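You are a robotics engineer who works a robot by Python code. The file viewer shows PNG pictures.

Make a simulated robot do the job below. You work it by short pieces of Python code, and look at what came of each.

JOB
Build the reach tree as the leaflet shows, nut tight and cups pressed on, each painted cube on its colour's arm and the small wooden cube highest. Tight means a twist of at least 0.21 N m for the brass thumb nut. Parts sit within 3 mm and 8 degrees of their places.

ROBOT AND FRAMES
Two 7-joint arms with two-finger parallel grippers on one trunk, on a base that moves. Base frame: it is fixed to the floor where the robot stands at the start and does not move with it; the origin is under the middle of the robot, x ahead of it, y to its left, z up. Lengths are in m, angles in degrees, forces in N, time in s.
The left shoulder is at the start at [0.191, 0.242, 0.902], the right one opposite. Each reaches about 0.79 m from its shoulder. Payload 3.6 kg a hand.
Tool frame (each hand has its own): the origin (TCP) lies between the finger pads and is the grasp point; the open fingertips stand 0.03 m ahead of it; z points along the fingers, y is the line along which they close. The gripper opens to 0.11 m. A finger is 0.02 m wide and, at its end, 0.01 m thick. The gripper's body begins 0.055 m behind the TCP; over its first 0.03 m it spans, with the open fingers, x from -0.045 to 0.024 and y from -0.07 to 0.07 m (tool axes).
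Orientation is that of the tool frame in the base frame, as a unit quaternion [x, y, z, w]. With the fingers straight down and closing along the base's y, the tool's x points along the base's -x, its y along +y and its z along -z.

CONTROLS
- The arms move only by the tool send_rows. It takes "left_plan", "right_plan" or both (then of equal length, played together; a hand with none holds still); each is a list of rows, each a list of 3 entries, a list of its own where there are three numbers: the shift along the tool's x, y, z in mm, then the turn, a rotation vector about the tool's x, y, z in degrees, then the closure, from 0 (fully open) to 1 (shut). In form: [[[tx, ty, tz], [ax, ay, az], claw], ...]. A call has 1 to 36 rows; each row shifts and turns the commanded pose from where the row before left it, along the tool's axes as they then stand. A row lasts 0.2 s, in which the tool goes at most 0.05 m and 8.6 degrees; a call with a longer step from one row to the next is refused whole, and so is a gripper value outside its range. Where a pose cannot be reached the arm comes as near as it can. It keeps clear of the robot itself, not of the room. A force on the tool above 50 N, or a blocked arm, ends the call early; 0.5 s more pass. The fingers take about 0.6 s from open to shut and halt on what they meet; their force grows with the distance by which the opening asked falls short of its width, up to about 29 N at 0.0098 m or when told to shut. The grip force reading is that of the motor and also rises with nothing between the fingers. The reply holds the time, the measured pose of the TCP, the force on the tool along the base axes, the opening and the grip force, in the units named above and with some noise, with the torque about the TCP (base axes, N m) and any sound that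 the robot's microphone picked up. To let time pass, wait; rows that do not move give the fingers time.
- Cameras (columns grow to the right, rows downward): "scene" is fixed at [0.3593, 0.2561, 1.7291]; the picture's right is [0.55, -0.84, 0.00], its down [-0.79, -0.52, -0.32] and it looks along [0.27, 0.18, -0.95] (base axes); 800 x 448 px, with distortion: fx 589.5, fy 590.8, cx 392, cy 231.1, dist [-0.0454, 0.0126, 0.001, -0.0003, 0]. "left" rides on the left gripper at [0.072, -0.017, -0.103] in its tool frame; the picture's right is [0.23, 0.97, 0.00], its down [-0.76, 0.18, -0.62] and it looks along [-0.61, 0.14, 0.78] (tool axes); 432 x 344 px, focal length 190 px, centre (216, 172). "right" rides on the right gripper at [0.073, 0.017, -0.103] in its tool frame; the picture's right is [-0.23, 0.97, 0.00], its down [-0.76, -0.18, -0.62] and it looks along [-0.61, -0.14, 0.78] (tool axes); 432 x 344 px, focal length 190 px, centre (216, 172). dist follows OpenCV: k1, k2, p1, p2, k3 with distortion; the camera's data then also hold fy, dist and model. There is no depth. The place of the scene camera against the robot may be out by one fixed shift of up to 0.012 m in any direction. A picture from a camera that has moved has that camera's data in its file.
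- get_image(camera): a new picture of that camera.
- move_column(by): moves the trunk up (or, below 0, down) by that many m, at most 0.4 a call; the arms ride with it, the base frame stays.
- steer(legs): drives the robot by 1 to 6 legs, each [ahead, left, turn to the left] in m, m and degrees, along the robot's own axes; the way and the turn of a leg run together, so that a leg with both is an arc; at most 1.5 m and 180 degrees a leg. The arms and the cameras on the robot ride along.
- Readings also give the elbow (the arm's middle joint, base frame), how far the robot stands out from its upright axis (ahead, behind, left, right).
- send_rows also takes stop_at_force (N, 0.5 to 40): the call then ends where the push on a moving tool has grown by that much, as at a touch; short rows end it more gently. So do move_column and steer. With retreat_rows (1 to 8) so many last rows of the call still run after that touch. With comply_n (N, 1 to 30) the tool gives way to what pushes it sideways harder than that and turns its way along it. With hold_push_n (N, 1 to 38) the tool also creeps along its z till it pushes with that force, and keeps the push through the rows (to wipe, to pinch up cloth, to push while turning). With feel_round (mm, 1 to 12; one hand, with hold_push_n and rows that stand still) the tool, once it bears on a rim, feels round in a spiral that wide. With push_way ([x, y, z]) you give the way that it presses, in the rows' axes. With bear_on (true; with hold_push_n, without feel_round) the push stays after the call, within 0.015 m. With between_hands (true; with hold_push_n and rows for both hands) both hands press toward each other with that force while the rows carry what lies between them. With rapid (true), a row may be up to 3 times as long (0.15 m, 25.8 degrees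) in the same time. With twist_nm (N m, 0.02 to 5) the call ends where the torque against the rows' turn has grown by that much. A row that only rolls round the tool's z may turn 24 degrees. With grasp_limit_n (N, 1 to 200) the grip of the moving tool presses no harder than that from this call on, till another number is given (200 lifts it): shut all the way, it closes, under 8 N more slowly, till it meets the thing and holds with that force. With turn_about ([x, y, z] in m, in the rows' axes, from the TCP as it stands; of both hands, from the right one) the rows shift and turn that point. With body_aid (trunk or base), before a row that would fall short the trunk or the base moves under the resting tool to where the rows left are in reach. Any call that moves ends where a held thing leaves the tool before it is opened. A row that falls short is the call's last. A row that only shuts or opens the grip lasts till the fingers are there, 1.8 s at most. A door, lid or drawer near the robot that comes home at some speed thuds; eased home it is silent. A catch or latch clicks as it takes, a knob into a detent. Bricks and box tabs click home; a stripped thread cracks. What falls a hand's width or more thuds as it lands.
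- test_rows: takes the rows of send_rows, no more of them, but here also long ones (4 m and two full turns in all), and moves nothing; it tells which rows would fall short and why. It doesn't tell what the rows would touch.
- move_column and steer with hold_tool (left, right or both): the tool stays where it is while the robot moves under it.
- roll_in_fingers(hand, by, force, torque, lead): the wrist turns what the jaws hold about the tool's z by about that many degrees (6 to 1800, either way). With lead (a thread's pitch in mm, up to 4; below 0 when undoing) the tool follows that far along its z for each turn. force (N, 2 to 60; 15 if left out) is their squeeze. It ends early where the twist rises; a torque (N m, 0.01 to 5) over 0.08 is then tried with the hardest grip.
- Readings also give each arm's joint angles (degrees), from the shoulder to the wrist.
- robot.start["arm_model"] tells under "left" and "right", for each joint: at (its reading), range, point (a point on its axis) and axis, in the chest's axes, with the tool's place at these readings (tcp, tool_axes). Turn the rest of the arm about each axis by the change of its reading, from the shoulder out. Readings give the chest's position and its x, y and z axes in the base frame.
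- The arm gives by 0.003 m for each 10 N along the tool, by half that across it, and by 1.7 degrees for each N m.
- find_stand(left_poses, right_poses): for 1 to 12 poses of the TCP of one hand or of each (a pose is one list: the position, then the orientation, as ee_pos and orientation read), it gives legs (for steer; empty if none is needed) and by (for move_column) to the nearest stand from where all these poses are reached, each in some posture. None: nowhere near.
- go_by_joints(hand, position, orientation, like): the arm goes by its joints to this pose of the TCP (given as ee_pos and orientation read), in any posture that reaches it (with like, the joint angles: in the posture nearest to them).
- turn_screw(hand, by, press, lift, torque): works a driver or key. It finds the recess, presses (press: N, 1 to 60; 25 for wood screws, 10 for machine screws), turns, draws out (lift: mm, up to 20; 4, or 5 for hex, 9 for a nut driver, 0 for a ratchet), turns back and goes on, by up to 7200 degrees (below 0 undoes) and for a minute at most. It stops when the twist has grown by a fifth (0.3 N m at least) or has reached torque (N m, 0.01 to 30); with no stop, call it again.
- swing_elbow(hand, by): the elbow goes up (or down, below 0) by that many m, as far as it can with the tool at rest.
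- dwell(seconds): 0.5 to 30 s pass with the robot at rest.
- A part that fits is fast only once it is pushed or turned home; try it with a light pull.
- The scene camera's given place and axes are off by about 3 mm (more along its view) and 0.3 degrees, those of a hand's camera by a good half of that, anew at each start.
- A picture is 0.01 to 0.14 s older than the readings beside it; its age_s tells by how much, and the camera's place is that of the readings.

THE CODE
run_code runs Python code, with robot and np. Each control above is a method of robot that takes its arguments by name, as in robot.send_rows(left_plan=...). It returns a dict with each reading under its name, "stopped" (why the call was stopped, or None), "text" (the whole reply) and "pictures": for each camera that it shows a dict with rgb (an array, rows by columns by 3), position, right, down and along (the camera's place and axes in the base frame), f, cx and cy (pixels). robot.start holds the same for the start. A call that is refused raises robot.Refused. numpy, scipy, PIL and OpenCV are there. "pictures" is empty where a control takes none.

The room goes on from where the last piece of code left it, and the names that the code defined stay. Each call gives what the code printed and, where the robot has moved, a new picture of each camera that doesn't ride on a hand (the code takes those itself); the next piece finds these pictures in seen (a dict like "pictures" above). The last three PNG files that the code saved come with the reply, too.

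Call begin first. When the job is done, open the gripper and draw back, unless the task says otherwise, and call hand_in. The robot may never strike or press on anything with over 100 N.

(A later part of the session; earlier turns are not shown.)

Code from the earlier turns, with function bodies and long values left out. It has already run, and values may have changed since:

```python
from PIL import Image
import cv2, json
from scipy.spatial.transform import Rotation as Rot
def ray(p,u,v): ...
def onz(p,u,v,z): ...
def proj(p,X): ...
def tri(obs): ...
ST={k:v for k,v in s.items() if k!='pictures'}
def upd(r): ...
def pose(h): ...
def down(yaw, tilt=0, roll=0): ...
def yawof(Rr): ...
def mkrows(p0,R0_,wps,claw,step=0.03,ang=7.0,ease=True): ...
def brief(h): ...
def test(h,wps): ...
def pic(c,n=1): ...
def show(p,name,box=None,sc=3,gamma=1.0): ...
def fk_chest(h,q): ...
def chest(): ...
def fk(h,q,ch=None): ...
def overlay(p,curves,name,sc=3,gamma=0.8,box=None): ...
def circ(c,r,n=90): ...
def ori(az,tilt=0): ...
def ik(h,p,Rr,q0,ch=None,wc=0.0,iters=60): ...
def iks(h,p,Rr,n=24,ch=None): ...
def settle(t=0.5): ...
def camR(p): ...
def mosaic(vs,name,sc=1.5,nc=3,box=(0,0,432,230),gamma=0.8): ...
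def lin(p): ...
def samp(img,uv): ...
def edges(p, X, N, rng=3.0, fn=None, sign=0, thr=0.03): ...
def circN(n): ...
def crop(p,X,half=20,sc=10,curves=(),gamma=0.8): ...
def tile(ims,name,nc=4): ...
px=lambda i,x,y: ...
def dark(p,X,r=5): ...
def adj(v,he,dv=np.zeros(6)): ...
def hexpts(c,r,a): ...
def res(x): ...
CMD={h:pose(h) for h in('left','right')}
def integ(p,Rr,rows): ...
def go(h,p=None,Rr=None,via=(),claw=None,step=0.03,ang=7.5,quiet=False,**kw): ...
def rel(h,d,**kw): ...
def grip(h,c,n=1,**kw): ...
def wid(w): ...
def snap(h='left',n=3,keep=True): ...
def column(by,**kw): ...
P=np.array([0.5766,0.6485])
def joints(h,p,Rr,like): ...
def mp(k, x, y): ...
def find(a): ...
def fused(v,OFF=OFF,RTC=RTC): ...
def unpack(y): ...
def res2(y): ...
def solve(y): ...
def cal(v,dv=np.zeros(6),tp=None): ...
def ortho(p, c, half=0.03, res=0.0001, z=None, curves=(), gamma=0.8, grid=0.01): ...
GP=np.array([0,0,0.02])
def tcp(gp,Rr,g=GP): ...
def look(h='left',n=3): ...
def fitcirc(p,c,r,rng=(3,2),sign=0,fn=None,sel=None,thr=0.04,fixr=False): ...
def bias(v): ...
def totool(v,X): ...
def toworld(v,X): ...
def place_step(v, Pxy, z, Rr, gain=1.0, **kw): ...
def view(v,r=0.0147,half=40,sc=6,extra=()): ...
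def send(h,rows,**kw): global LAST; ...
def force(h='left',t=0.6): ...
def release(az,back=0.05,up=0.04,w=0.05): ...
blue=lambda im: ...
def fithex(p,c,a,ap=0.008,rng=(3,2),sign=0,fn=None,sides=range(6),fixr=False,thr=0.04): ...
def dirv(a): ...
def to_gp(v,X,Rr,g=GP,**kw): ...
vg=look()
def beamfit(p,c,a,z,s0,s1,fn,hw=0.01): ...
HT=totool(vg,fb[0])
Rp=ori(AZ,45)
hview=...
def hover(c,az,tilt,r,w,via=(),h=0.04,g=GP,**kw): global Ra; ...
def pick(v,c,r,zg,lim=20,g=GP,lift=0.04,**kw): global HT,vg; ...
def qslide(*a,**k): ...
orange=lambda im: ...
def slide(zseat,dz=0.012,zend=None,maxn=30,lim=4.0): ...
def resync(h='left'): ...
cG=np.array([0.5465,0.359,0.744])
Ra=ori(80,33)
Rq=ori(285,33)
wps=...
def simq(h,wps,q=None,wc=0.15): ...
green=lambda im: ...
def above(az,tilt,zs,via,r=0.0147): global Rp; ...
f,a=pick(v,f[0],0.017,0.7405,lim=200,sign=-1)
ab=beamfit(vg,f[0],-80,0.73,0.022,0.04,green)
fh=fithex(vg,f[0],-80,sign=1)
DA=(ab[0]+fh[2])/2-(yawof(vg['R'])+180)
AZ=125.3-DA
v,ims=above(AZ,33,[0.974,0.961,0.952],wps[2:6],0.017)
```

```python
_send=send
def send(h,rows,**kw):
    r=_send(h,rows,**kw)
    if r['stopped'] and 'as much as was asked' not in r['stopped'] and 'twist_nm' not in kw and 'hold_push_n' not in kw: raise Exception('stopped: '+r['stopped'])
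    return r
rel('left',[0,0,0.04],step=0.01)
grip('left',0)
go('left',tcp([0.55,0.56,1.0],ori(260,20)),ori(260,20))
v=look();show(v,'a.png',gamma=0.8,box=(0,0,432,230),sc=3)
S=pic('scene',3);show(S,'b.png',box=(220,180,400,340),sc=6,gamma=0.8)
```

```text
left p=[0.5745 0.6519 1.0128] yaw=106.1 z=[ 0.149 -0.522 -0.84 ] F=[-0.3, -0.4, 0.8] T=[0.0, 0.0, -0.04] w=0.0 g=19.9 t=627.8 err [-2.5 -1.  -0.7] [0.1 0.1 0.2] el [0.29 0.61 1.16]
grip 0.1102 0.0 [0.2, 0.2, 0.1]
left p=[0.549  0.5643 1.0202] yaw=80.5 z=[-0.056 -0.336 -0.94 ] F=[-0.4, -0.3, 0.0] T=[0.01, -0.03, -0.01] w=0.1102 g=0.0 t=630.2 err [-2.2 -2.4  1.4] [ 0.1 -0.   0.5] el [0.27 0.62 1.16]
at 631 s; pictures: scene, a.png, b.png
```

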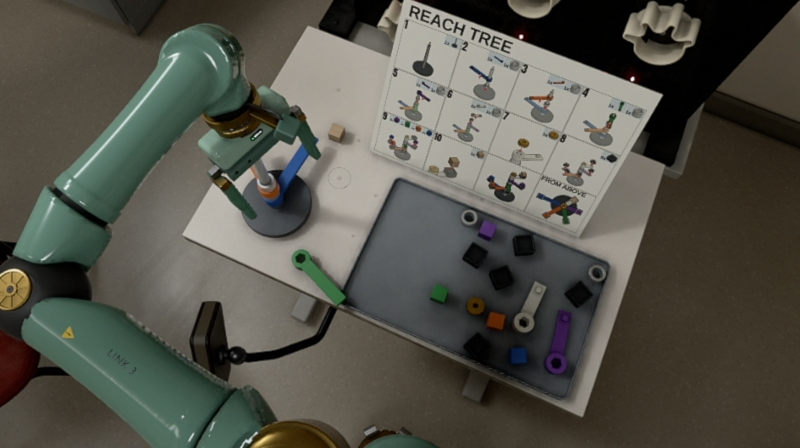

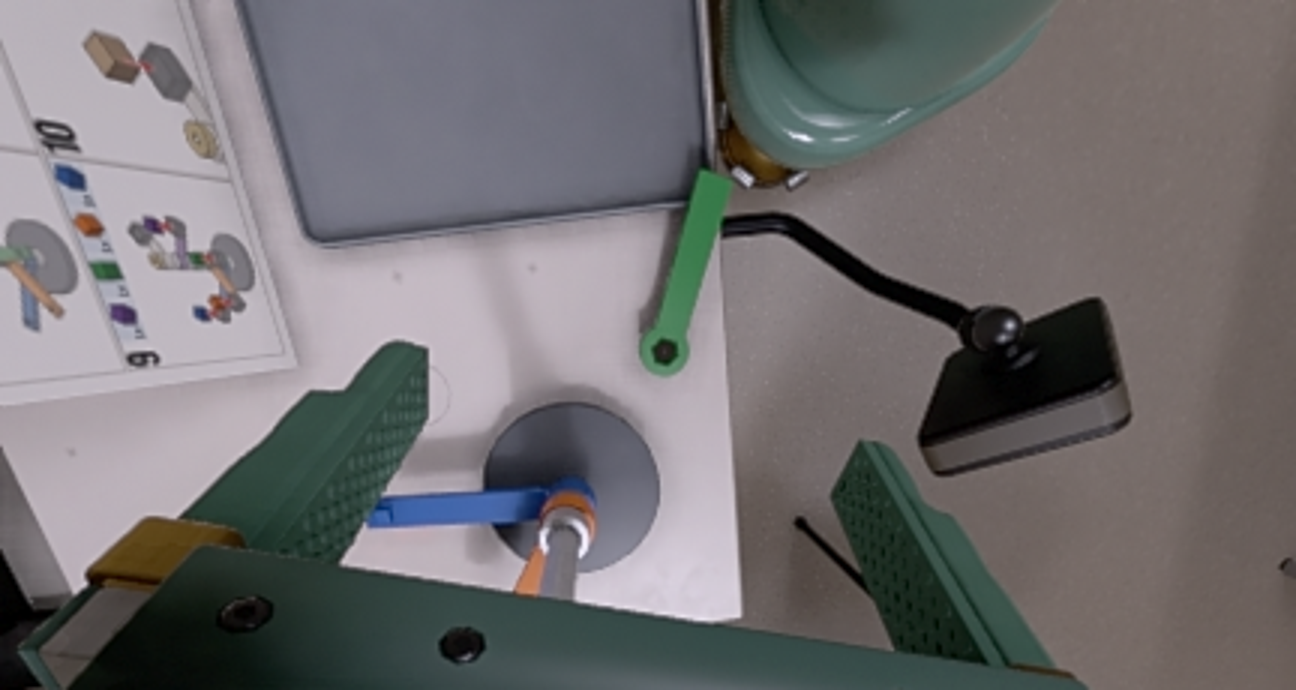

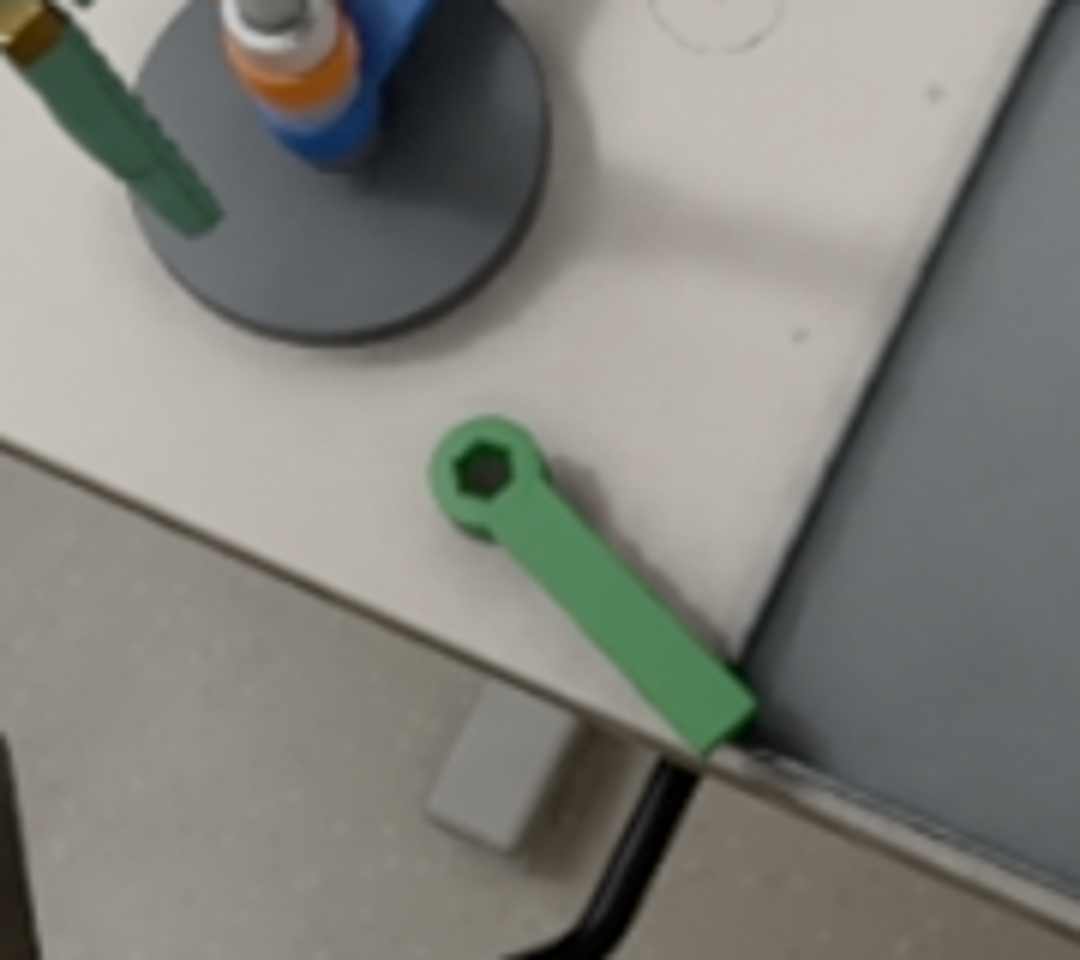

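```python
hubU=onz(v,664/3-.33,351/3-.33,0.742);tipU=onz(v,716/3-.33,175/3-.33,0.742);print(hubU,tipU,np.degrees(np.arctan2(*(tipU-hubU)[1::-1])))
print(fitcirc(v,[*P,0.736],0.0648,sign=1,thr=0.12))
aU=np.degrees(np.arctan2(*(tipU-hubU)[1::-1]))%360
gU=hubU+dirv(aU)*0.055
Rv=ori(aU,0)
wps=[(gU+[0,0.0,0.2],Rv),(gU+[0,0,0.06],Rv),(gU+[0,0,0.01],Rv),(gU+[0,0,0.06],Rv),([0.6,0.42,0.83],Rv),([0.6,0.36,0.90],ori(255,45)),([0.6,0.32,0.92],ori(255,90))]
print(test('left',wps));simq('left',wps)
wr=[([0.6,0.0,1.1],ori(70,45)),([0.58,0.15,0.9],ori(75,90)),([0.595,0.30,0.865],ori(75,90))]
print(test('right',wr));simq('right',wr)
```

```text
[0.5154 0.5457 0.742 ] [0.4893 0.4392 0.742 ] -103.76212576877576
(array([0.5763, 0.6481, 0.736 ]), np.float64(0.06512266266225987), 100, 0.15)
left hand would fall short: row 7 (row 7: joint 5 at its end (1 is at the shoulder); short by 0.018 m and 17.0 degrees; another posture of the arm reaches the last pose; with body_aid the robot looks for a place from which the rows are in reach)
[  91.  102.  -89.  132.  117. -100.  138.] 0.0 el [0.24 0.61 1.17] wr [0.5  0.49 1.13]
[  74.   91. -102.  122.   88.  -69.  132.] 0.0 el [0.29 0.62 1.15] wr [0.5  0.49 0.99]
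[ 63.  86. -98. 116.  80. -61. 132.] 0.0 el [0.32 0.61 1.13] wr [0.5  0.49 0.94]
[ 62.  91. -90. 122.  88. -69. 132.] 0.0 el [0.29 0.62 1.15] wr [0.5  0.49 0.99]
[ 69.  72. -82. 115.  98. -89. 146.] 0.0 el [0.38 0.59 1.1 ] wr [0.6  0.42 1.02]
[ 65.  74. -73. 102. 149. -85. 114.] 0.0 el [0.38 0.59 1.11] wr [0.63 0.49 1.03]
[  23.   42.  -12.   83.  164. -127.  135.] 0.0679 el [0.36 0.51 0.94] wr [0.65 0.51 0.92]
every row is in reach
[  97.   50.  -71.  134. -111.   70.   -2.] 0.0 el [ 0.5  -0.4   1.16] wr [ 0.55 -0.13  1.23]
[  42.   29.  -77.  110. -137.   -0.   -4.] 0.0 el [ 0.44 -0.31  0.92] wr [ 0.53 -0.03  0.9 ]
[  45.    1.  -82.   80. -121.   -6.  -21.] 0.0 el [ 0.46 -0.16  0.91] wr [0.55 0.12 0.87]
at 631 s; pictures: scene
```

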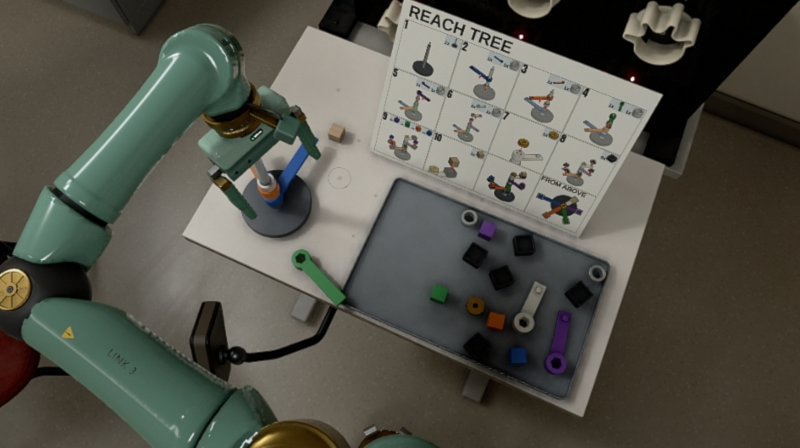

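```python
resync()
aP=aU-180;Ra=ori(aP,35);gU[2]=0.737
w1=[(tcp([0.56,0.48,1.0],ori(190,5)),ori(190,5)),(tcp([0.54,0.46,0.92],ori(120,15)),ori(120,15)),(tcp(gU+[0,0,0.1],Ra),Ra),(tcp(gU+[0,0,0.04],Ra),Ra)]
w2=[(tcp(gU,Ra),Ra),(tcp(gU+[0,0,0.04],Ra),Ra),(tcp([0.60,0.42,0.80],ori(100,35)),ori(100,35)),(tcp([0.6,0.40,0.87],ori(100,-10)),ori(100,-10)),(tcp([0.6,0.37,0.90],ori(100,-55)),ori(100,-55))]
t=test('left',w1+w2);print(t);simq('left',w1+w2)
wr=[([0.62,0.0,1.1],ori(80,45)),([0.635,0.17,0.9],ori(100,90)),([0.603,0.35,0.845],ori(100,90))]
print(test('right',wr));simq('right',wr)
if 'every' in t:
    go('left',*w1[-1],via=w1[:-1],claw=wid(0.04))
    v=look();f=fitcirc(v,hubU,0.017,fn=green,sign=-1);ab=beamfit(v,f[0],aU,0.742,0.025,0.07,green);print(f,ab)
    Image.fromarray(ortho(v,gU+[0,0,0.005],0.08,0.0002,curves=[(circ(f[0],f[1],40),(255,0,0))])).save('b.png')
```

```text
every row is in reach
[ 100.   87.  -82.  119.  143. -127.   88.] 0.0 el [0.32 0.61 1.17] wr [0.58 0.48 1.21]
[  88.   81.  -86.  129.  124. -124.   31.] 0.0 el [0.35 0.61 1.15] wr [0.57 0.41 1.12]
[  68.   81.  -97.  140.   77. -122.    6.] 0.0 el [0.34 0.61 1.12] wr [0.47 0.38 1.01]
[  57.   75.  -96.  132.   65. -115.    5.] 0.0 el [0.35 0.6  1.09] wr [0.47 0.38 0.95]
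[  50.   71.  -94.  125.   59. -110.    3.] 0.0 el [0.36 0.59 1.07] wr [0.47 0.38 0.91]
[  51.   76.  -89.  132.   65. -116.    4.] 0.0 el [0.35 0.6  1.08] wr [0.47 0.38 0.95]
[  72.   52.  -93.  110.  106. -137.   33.] 0.0 el [0.47 0.53 1.06] wr [0.62 0.3  0.97]
[ 65.  77. -69. 119. 111. -89. -14.] 0.0 el [0.36 0.6  1.12] wr [0.59 0.44 1.08]
[ 50.  86. -65. 107. 158. -60. -76.] 0.0 el [0.32 0.61 1.14] wr [0.57 0.54 1.02]
every row is in reach
[  95.   49.  -71.  125. -100.   70.  -23.] 0.0 el [ 0.51 -0.4   1.16] wr [ 0.6  -0.13  1.23]
[  47.   15.  -61.   80.  -65.   55. -106.] 0.0 el [ 0.48 -0.23  0.93] wr [ 0.67 -0.02  0.9 ]
[  49.  -20.  -67.   36.  -58.   55. -128.] 0.0 el [ 0.47 -0.05  0.95] wr [0.64 0.16 0.84]
left p=[0.5016 0.4843 0.7926] yaw=-103.7 z=[ 0.137  0.563 -0.815] F=[0.5, 0.4, 0.6] T=[0.03, 0.02, 0.01] w=0.0408 g=0.0 t=638.2 err [ 2.   3.1 -0.8] [ 0.4 -0.1  0. ] el [0.37 0.6  1.1 ]
(array([0.515 , 0.5455, 0.742 ]), np.float64(0.016637495702245743), 96, 0.1) (np.float64(257.4), np.float64(0.0109), 40)
at 639 s; pictures: scene, b.png
```

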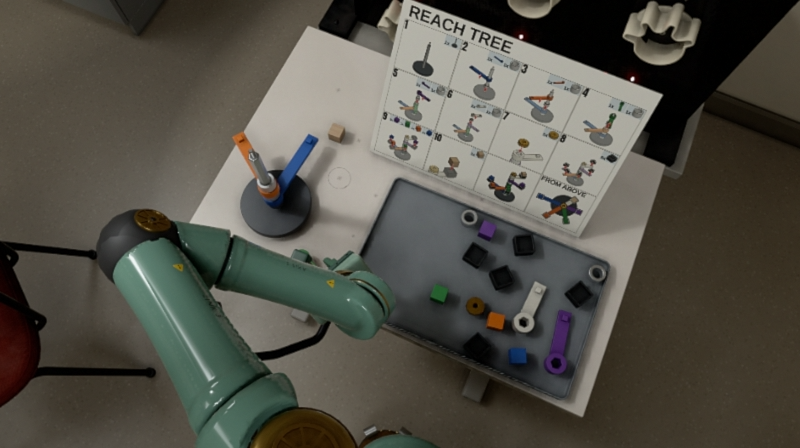

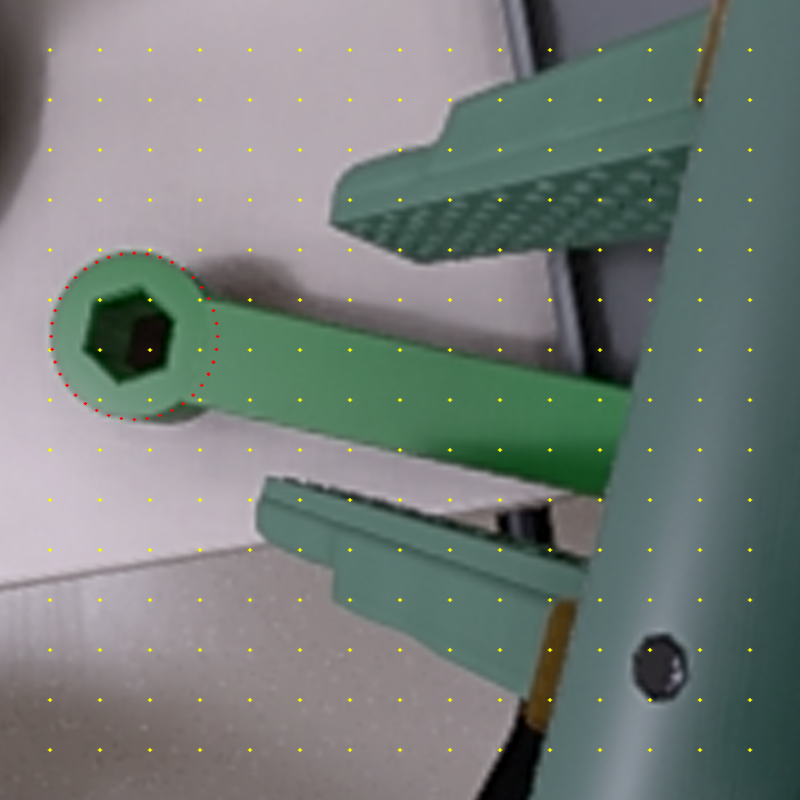

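```python
aU=257.4;hubU=f[0];gU=hubU+dirv(aU)*0.055;gU[2]=0.7375;Ra=ori(aU-180,35)
to_gp(v,gU+[0,0,0.018],Ra,step=0.006,stop_at_force=3)
v=look();print(toworld(v,GP)-gU)
r=to_gp(v,gU,Ra,step=0.002,stop_at_force=2.5)
v=look();print(toworld(v,GP)-gU,force())
assert not r['stopped']
grip('left',1,grasp_limit_n=20)
vg=look();f=fitcirc(vg,hubU,0.017,fn=green,sign=-1);ab=beamfit(vg,f[0],aU,0.742,0.02,0.04,green);print(f,ab)
HB=totool(vg,f[0]);UB=vg['R'].inv().apply([0,0,-1.]);BB=vg['R'].inv().apply(dirv(ab[0]));print(HB,UB,BB)
rel('left',[0.01,0,0.03],step=0.005)
v=look()
tile([cv2.resize(q['rgb'][0:230,120:320],None,fx=4,fy=4,interpolation=cv2.INTER_CUBIC) for q in(vg,v)],'a.png',2)
```

```text
[-0.0009 -0.0011  0.0167]
[0.0005 0.0005 0.0006] [ 0.2 -0.2 -0.3]
grip 0.0215 19.7 [0.4, 0.9, -0.1]
(array([0.5145, 0.5453, 0.742 ]), np.float64(0.01665823314079872), 95, 0.14) (np.float64(258.3), np.float64(0.011), 40)
[ 0.0461 -0.0002  0.0485] [-0.5799  0.0043  0.8146] [-0.8145  0.0136 -0.5799]
left p=[0.5111 0.4804 0.786 ] yaw=-102.5 z=[ 0.122  0.564 -0.817] F=[-0.4, 0.3, -0.5] T=[-0.01, -0.01, 0.03] w=0.0214 g=19.3 t=647.8 err [1.3 2.1 0.2] [0.3 0.2 0.1] el [0.38 0.59 1.09]
at 648 s; pictures: scene, a.png
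```

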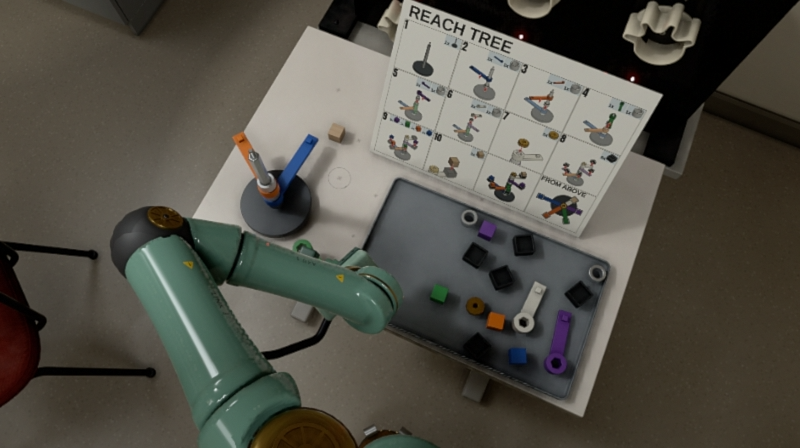

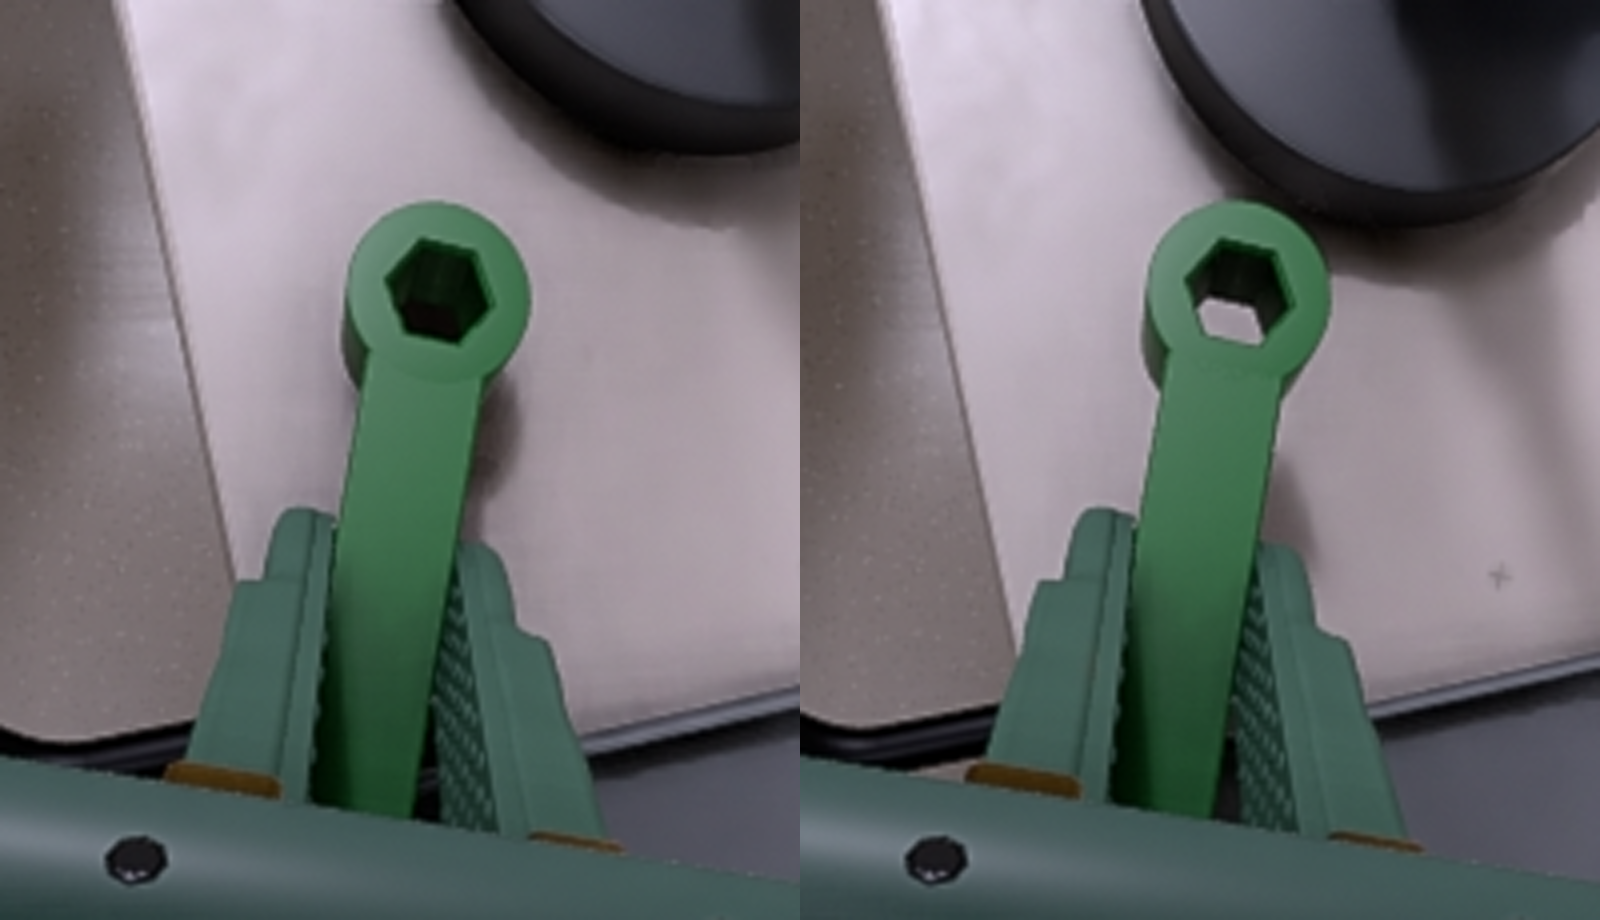

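```python
go('left',tcp([0.60,0.41,0.785],ori(85,35)),ori(85,35),step=0.015,ang=4)
print(ST['stands out'],ST['right_elbow'])
r=upd(robot.steer(legs=[[0.0,0.09,8]],hold_tool='left'));print(r['text'])
for h in('left','right'):CMD[h]=pose(h)
w2=[(tcp([0.61,0.40,0.84],ori(100,10)),ori(100,10)),(tcp([0.61,0.39,0.87],ori(100,-20)),ori(100,-20)),(tcp([0.61,0.38,0.89],ori(100,-55)),ori(100,-55))]
print(test('left',w2));simq('left',w2)
wr=[([0.62,0.07,1.1],ori(80,45)),([0.645,0.18,0.9],ori(100,90)),([0.613,0.36,0.835],ori(100,90))]
print(test('right',wr));simq('right',wr)
```

```text
left p=[0.6015 0.3985 0.801 ] yaw=-94.8 z=[ 0.046  0.573 -0.818] F=[-0.4, -0.2, 0.2] T=[-0.04, 0.01, 0.0] w=0.0214 g=19.2 t=650.6 err [ 2.5 -0.1 -0.4] [0.1 0.1 0.2] el [0.48 0.53 1.07]
[0.459, 0.328, 0.535, 0.521] [0.4414, -0.3952, 1.3288]
t: 653.3
left_ee_pos: [0.6042, 0.3969, 0.7989]
left_orientation: [0.703, 0.644, 0.224, -0.203]
left_wrist_force: [0.2, 0.1, 1.0]
left_ft_torque: [-0.01, 0.01, 0.0]
left_gripper_width: 0.0214
left_finger_force: 19.3
left_joint angles: [81.1, 24.3, -106.5, 101.4, 103.5, -131.0, 28.7]
left_elbow: [0.5012, 0.5384, 1.0607]
right_ee_pos: [0.5819, -0.0198, 1.251]
right_orientation: [0.83, 0.557, -0.001, 0.003]
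right_wrist_force: [-1.2, -0.4, 0.9]
right_ft_torque: [0.0, 0.01, 0.0]
right_gripper_width: 0.1101
right_finger_force: 0.1
right_joint angles: [146.3, 48.5, -92.6, 109.1, -103.4, 140.8, -47.2]
right_elbow: [0.4903, -0.2691, 1.3288]
trunk travel left (down, up): [-0.28, 0.483]
robot x, y, heading: [0.1962, 0.1494, 8.2]
stands out: [0.492, 0.327, 0.41, 0.521]
chest position: [0.2525, 0.1579, 1.1656]
chest axes: [[0.9764, 0.1369, -0.1669], [-0.1388, 0.9903, 0.0001], [0.1653, 0.0231, 0.986]]
every row is in reach
[  83.   39.  -92.  109.  109. -113.   20.] 0.0 el [0.46 0.61 1.09] wr [0.62 0.36 1.05]
[ 71.  54. -73. 114. 109. -87.  -7.] 0.0 el [0.39 0.66 1.07] wr [0.6  0.46 1.07]
[ 50.  62. -56. 107. 132. -63. -50.] 0.0 el [0.32 0.68 1.04] wr [0.58 0.55 1.01]
every row is in reach
[ 96.  65. -70. 131. -95.  69. -24.] 0.0 el [ 0.5  -0.33  1.16] wr [ 0.6  -0.06  1.23]
[  43.   36.  -58.   91.  -52.   56. -113.] 0.0 el [ 0.49 -0.22  0.95] wr [ 0.68 -0.01  0.9 ]
[  44.    6.  -65.   66.  -56.   48. -119.] 0.0 el [ 0.49 -0.06  0.91] wr [0.65 0.17 0.83]
at 653 s; pictures: scene
```

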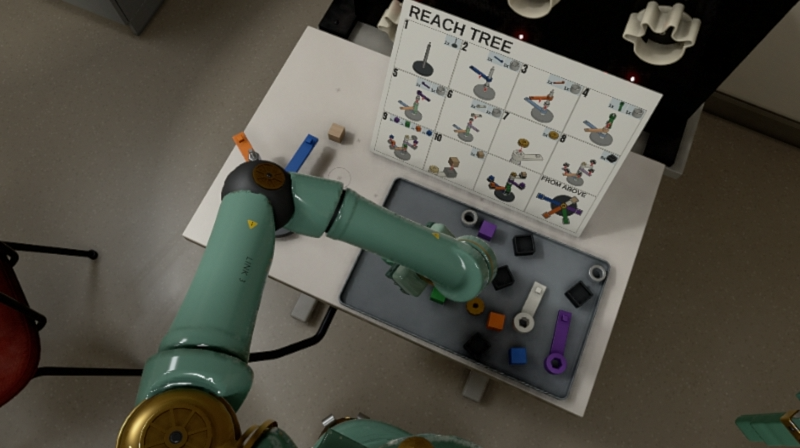

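```python
w2=[(tcp([0.61,0.39,0.84],ori(100,10)),ori(100,10)),(tcp([0.61,0.37,0.87],ori(100,-20)),ori(100,-20)),(tcp([0.61,0.36,0.89],ori(100,-55)),ori(100,-55))]
go('left',*w2[-1],via=w2[:-1],step=0.015,ang=4)
vl=look();hb=toworld(vl,HB);U=vl['R'].apply(UB);B=vl['R'].apply(BB);print(hb,U,B)
Rh=ori(100,90)
pre=hb+U*0.10
wr=[([0.62,0.05,1.1],ori(80,45)),([0.645,0.15,0.9],Rh),(pre,Rh)]
t=test('right',wr);print(t);assert 'every' in t
go('right',*wr[-1],via=wr[:-1],claw=wid(0.055))
vr=snap('right',keep=False);vr['cx'],vr['cy']=215.5,171.5
def circ3(c,n,r,k=40):
    n=n/np.linalg.norm(n);a=np.cross(n,[0.3,0.2,1]);a/=np.linalg.norm(a);b=np.cross(n,a);t=np.linspace(0,2*np.pi,k,endpoint=False)[:,None]
    return c+r*(np.cos(t)*a+np.sin(t)*b)
overlay(vr,[(circ3(hb+U*0.022,U,0.017),(255,0,0))],'a.png',sc=4,box=(80,0,350,230))
```

```text
left p=[0.6058 0.3762 0.9023] yaw=-80.1 z=[ 0.141 -0.806 -0.575] F=[-0.5, 0.1, -1.2] T=[0.01, 0.03, 0.01] w=0.0214 g=19.6 t=659.4 err [-1.4  0.1  0.8] [ 0.1 -0.  -0.1] el [0.33 0.67 1.04]
[0.6081 0.3632 0.8365] [ 0.1796 -0.9837  0.0048] [0.0103 0.0068 0.9999]
every row is in reach
right p=[0.626  0.2655 0.8364] yaw=-80.2 z=[-0.17   0.985  0.001] F=[0.5, 0.4, -0.2] T=[-0.04, -0.01, -0.04] w=0.0555 g=0.0 t=664.8 err [-0.1  0.7 -0.6] [ 0.   0.2 -0.2] el [ 0.49 -0.14  0.92]
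at 665 s; pictures: scene, a.png
```

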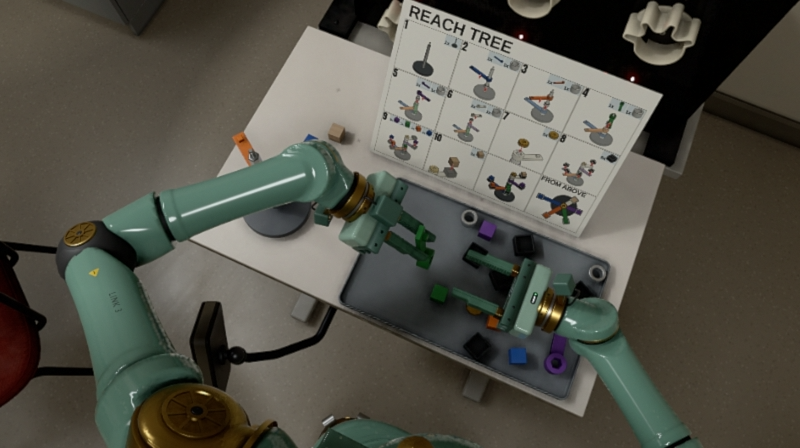

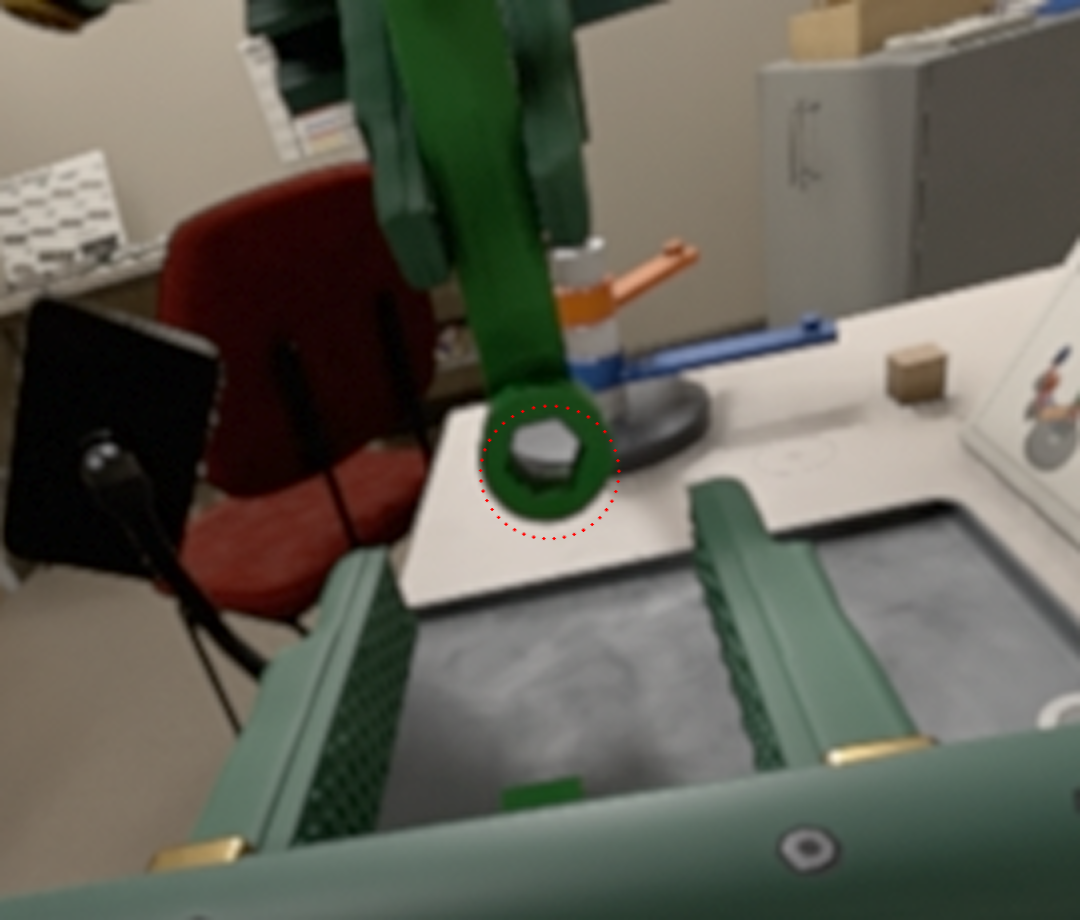

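```python
vr0=vr
go('right',hb+U*0.062+[0,0,0.002],Rh,step=0.01)
def lookR():
    q=snap('right',keep=False);q['cx'],q['cy']=215.5,171.5;q['P'],q['R']=q['tp'],q['tR'];return q
vr=lookR();vl=look()
a=crop(vr,hb+U*0.022,50,8,[(circ3(hb+U*0.022,U,0.017),(255,0,0)),(toworld(vr,[0,0,0.03]),(255,255,0))],gamma=0.6)
b=crop(vl,hb,50,8,[(circ3(hb,U,0.017),(255,0,0))],gamma=0.6)
print(a[1],b[1]);tile([a[0],b[0]],'a.png',2)
```

```text
right p=[0.6194 0.3021 0.8407] yaw=-80.0 z=[-0.174  0.985 -0.001] F=[-0.6, 0.4, 0.4] T=[-0.01, 0.0, 0.01] w=0.0555 g=0.0 t=666.7 err [ 0.2 -0.1  1.9] [-0.1  0.3  0. ] el [ 0.5  -0.12  0.92]
(np.int64(166), np.int64(91)) (np.int64(179), np.int64(24))
at 668 s; pictures: scene, a.png
```

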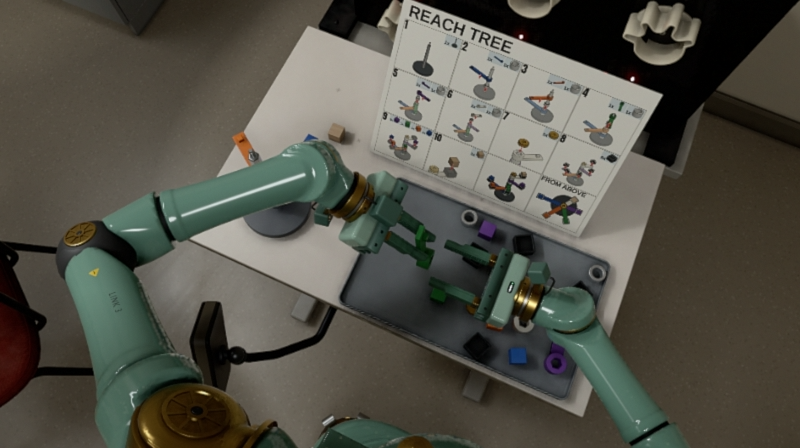

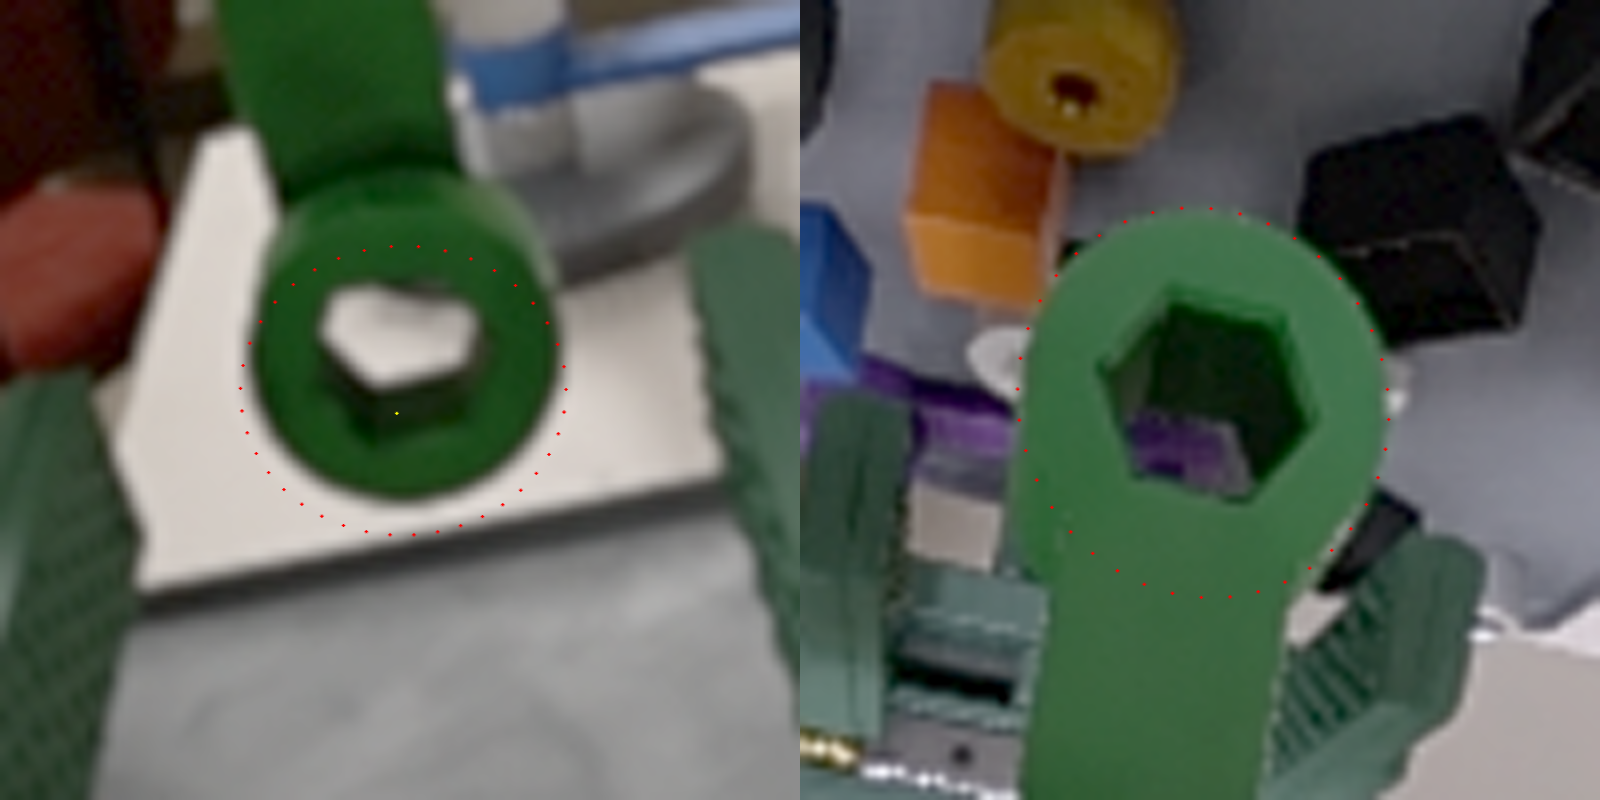

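```python
go('right',hb+U*0.030+[0,0,0.001],Rh,step=0.004,stop_at_force=3)
grip('right',1,grasp_limit_n=18)
vr=lookR();vl=look();print(brief('left'));print(brief('right'))
a=crop(vr,hb+U*0.022,50,8,[(circ3(hb+U*0.022,U,0.017),(255,0,0)),(toworld(vr,[0,0,0.03]),(255,255,0))],gamma=0.6)
b=crop(vl,hb,50,8,[(circ3(hb,U,0.017),(255,0,0))],gamma=0.6)
tile([a[0],b[0]],'a.png',2)
```

```text
right p=[0.6139 0.3364 0.8388] yaw=-80.1 z=[-0.171  0.985  0.   ] F=[0.5, -0.4, -0.6] T=[0.0, -0.03, 0.0] w=0.0555 g=0.0 t=670.0 err [0.4 2.8 1.1] [-0.   0.2 -0.1] el [ 0.5  -0.09  0.91]
grip 0.0339 16.9 [1.2, 1.7, 1.2]
left p=[0.6054 0.3761 0.902 ] yaw=-80.1 z=[ 0.14  -0.807 -0.574] F=[-2.1, -1.1, -1.6] T=[-0.05, 0.05, -0.05] w=0.0214 g=19.0 t=672.5
right p=[0.6127 0.3359 0.8383] yaw=-80.0 z=[-0.174  0.985  0.003] F=[2.2, 1.4, 0.4] T=[0.01, 0.01, 0.01] w=0.0338 g=16.0 t=672.5
at 672 s; pictures: scene, a.png
```

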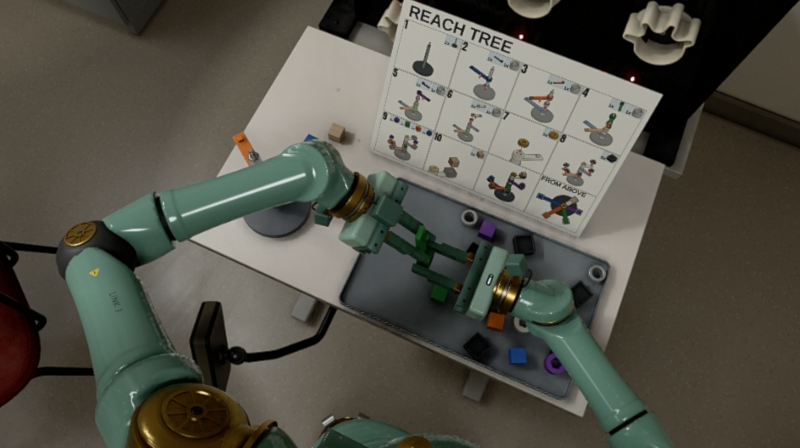

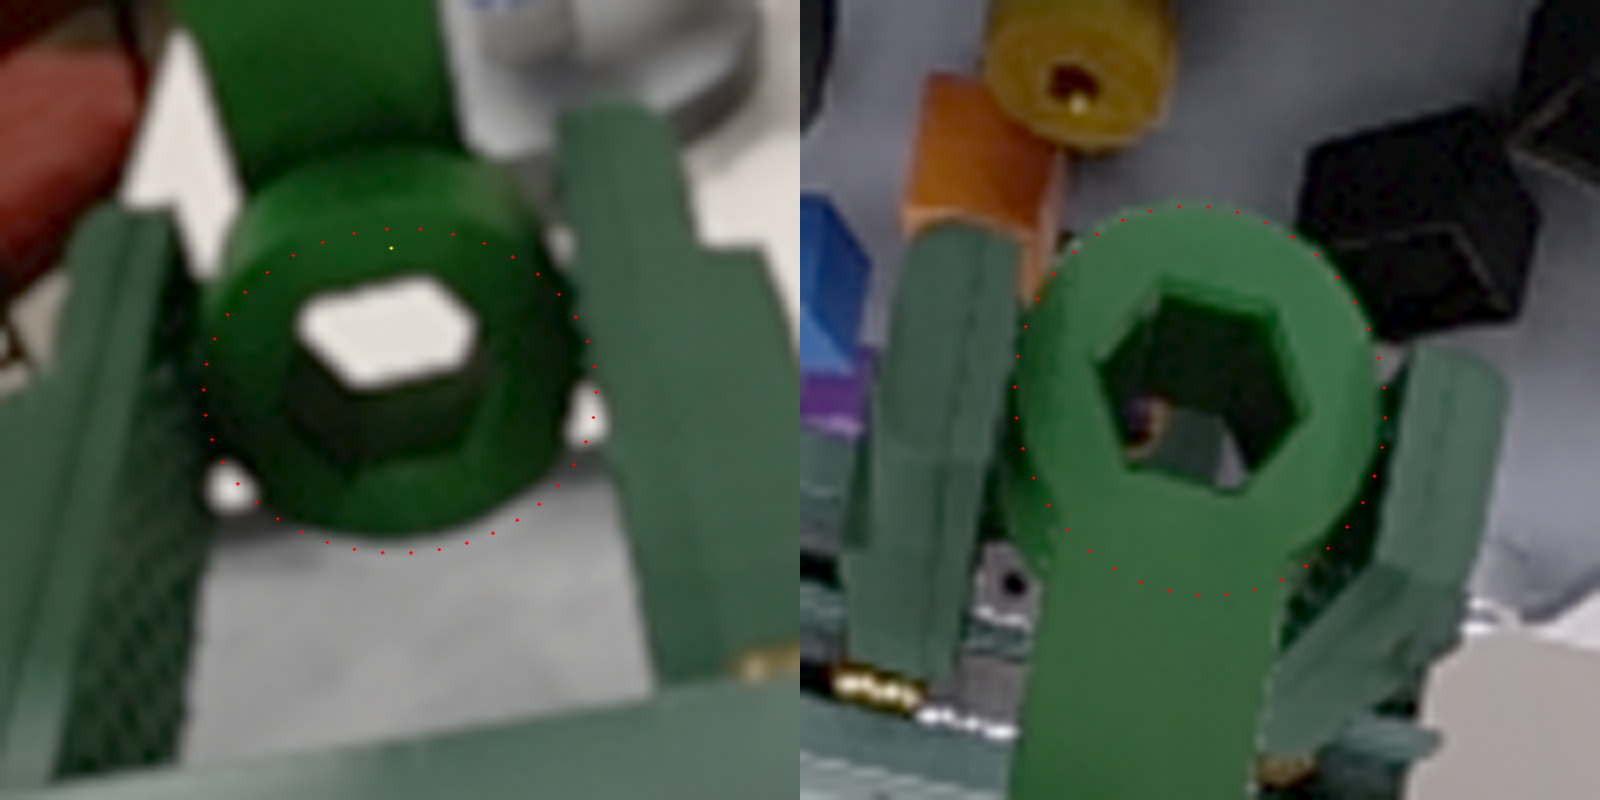

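```python
grip('left',wid(0.06))
zl=CMD['left'][1].apply([0,0,1])
rel('left',-zl*0.045,step=0.008,stop_at_force=4)
rel('left',[0,0.02,0.1],step=0.02)
go('left',[0.56,0.62,1.12],ori(100,-10))
wr=[([0.61,0.34,0.83],ori(85,50)),([0.585,0.355,0.80],ori(45,0))]
t=test('right',wr+[([0.585,0.355,0.75],ori(45,0))]);print(t);assert 'every' in t
go('right',*wr[-1],via=wr[:-1],step=0.015,ang=4)
vr=lookR();show(vr,'a.png',gamma=0.7,box=(60,0,380,230),sc=3)
```

```text
grip 0.0602 0.1 [-0.2, 0.3, -0.9]
left p=[0.6005 0.4109 0.9296] yaw=-80.1 z=[ 0.141 -0.806 -0.575] F=[0.5, 0.1, -0.2] T=[-0.02, -0.01, 0.02] w=0.0602 g=0.1 t=675.4 err [-0.3 -1.5  2.3] [ 0.1  0.1 -0.1] el [0.31 0.69 1.06]
left p=[0.5978 0.4332 1.0303] yaw=-80.1 z=[ 0.141 -0.805 -0.577] F=[-0.1, -0.2, 0.3] T=[0.01, 0.01, 0.0] w=0.0602 g=0.1 t=677.3 err [-3.   0.8  3. ] [ 0.2  0.1 -0.1] el [0.31 0.7  1.1 ]
left p=[0.5603 0.6192 1.1211] yaw=-80.1 z=[ 0.029 -0.176 -0.984] F=[-0.3, -0.1, -0.6] T=[0.01, 0.03, -0.01] w=0.0602 g=0.1 t=679.5 err [ 0.3 -0.8  1.1] [-0.3  0.  -0.1] el [0.3  0.71 1.18]
every row is in reach
right p=[0.5867 0.3564 0.8012] yaw=-135.0 z=[-0.004  0.    -1.   ] F=[-0.7, 0.0, -0.1] T=[-0.03, -0.02, 0.02] w=0.0334 g=15.4 t=686.3 err [1.7 1.4 1.2] [0.  0.3 0. ] el [0.55 0.07 1.05]
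at 687 s; pictures: scene, a.png
```

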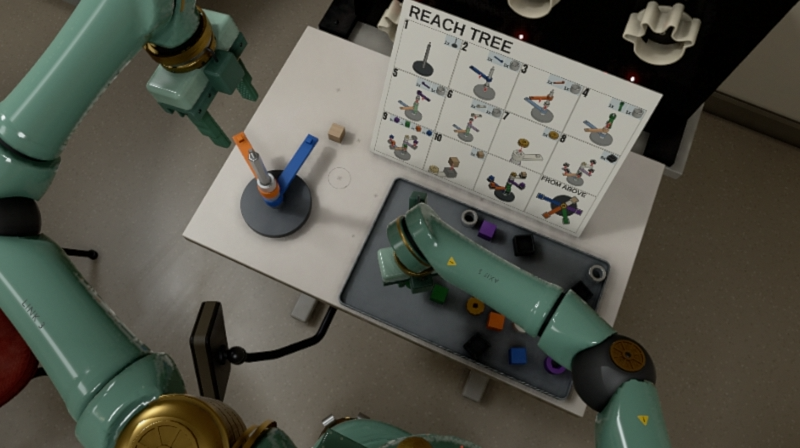

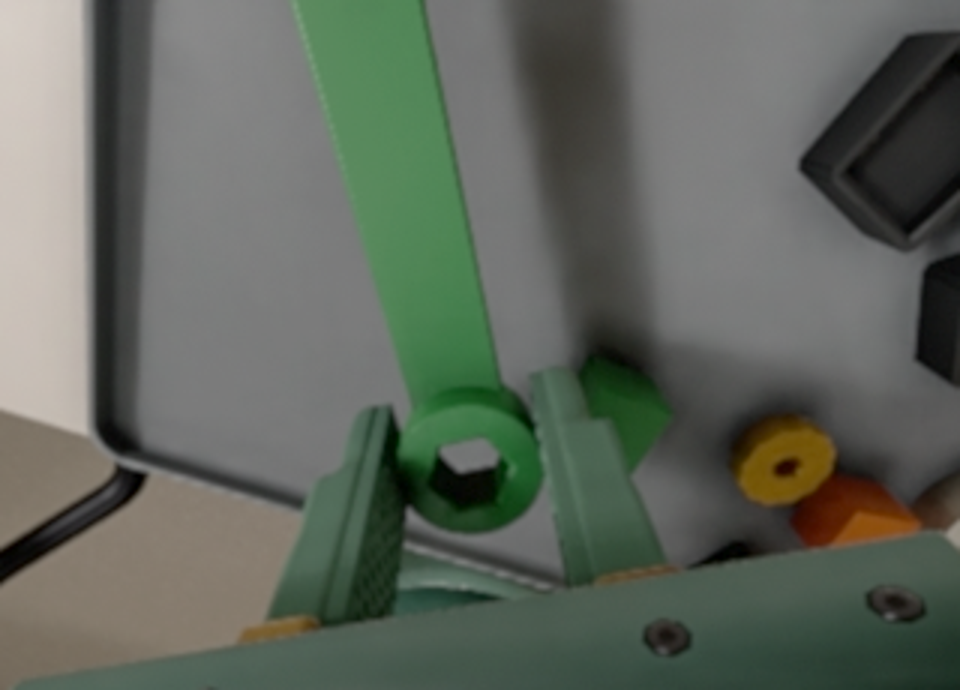

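```python
go('right',[0.58,0.382,0.768],ori(30,0),step=0.012,ang=4)
rel('right',[0,0,-0.022],step=0.002,stop_at_force=2.5)
rel('right',[0,0,0.0005],quiet=True)
grip('right',wid(0.05))
rel('right',[0,0,0.05],step=0.012)
vr=lookR();show(vr,'a.png',gamma=0.7,box=(60,0,380,230),sc=3)
go('right',[0.56,-0.08,1.05],ori(45,10),via=[([0.58,0.33,0.9],ori(35,0))],claw=0)
r=upd(robot.steer(legs=[[-0.009,-0.09,-8]]));print(r['stopped'],ST['robot x, y, heading'])
for h in('left','right'):CMD[h]=pose(h);print(brief(h))
```

```text
>>  ['right hand out of reach, approached as far as the arm can: row 5 (row 5: joint 2 at its end (1 is at the shoulder); short by 0.006 m and 2.0 degrees)']
right p=[0.5825 0.3797 0.7732] yaw=-148.0 z=[-0.004  0.001 -1.   ] F=[-0.9, 0.1, 0.1] T=[-0.01, 0.02, 0.01] w=0.0334 g=15.3 t=688.2 err [ 2.5 -2.3  5.2] [0.1 0.3 2. ] el [0.52 0.1  1.02]
  >>  ['right hand out of reach, approached as far as the arm can: row 7 (row 7: joint 2 at its end (1 is at the shoulder); short by 0.003 m and 0.0 degrees)']
  resync [ 2.5 -4.6 15.2]
right p=[0.5825 0.3774 0.7612] yaw=-148.5 z=[-0.002 -0.001 -1.   ] F=[-0.4, 1.4, 0.0] T=[-0.04, -0.01, -0.03] w=0.0334 g=15.7 t=689.9 err [ 2.5 -4.6 15.2] [-0.   0.1  1.5] el [0.52 0.1  1.02]
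grip 0.0502 0.1 [0.4, -1.1, -0.3]
right p=[0.582  0.3759 0.8105] yaw=-148.5 z=[-0.002  0.001 -1.   ] F=[-0.5, 0.5, 0.4] T=[0.0, -0.01, 0.0] w=0.0502 g=0.2 t=692.6 err [-0.5 -1.5 -1.2] [ 0.1  0.  -0. ] el [0.54 0.09 1.05]
right p=[ 0.5603 -0.0813  1.0504] yaw=-135.2 z=[ 0.126  0.129 -0.984] F=[0.4, -0.2, 0.7] T=[0.0, 0.0, 0.02] w=0.11 g=0.1 t=697.7 err [ 0.3 -1.3  0.4] [ 0.4 -0.1 -0.2] el [ 0.43 -0.37  1.18]
None [0.1861, 0.0594, 0.1]
left p=[0.6195 0.4754 1.1199] yaw=-88.0 z=[ 0.002 -0.176 -0.984] F=[0.6, 0.6, -0.2] T=[0.0, 0.0, 0.03] w=0.0602 g=0.1 t=699.4
right p=[ 0.5227 -0.2177  1.0522] yaw=-143.4 z=[ 0.142  0.11  -0.984] F=[0.7, 0.3, 0.0] T=[-0.01, -0.02, -0.02] w=0.11 g=0.0 t=699.4
at 699 s; pictures: scene, a.png
```

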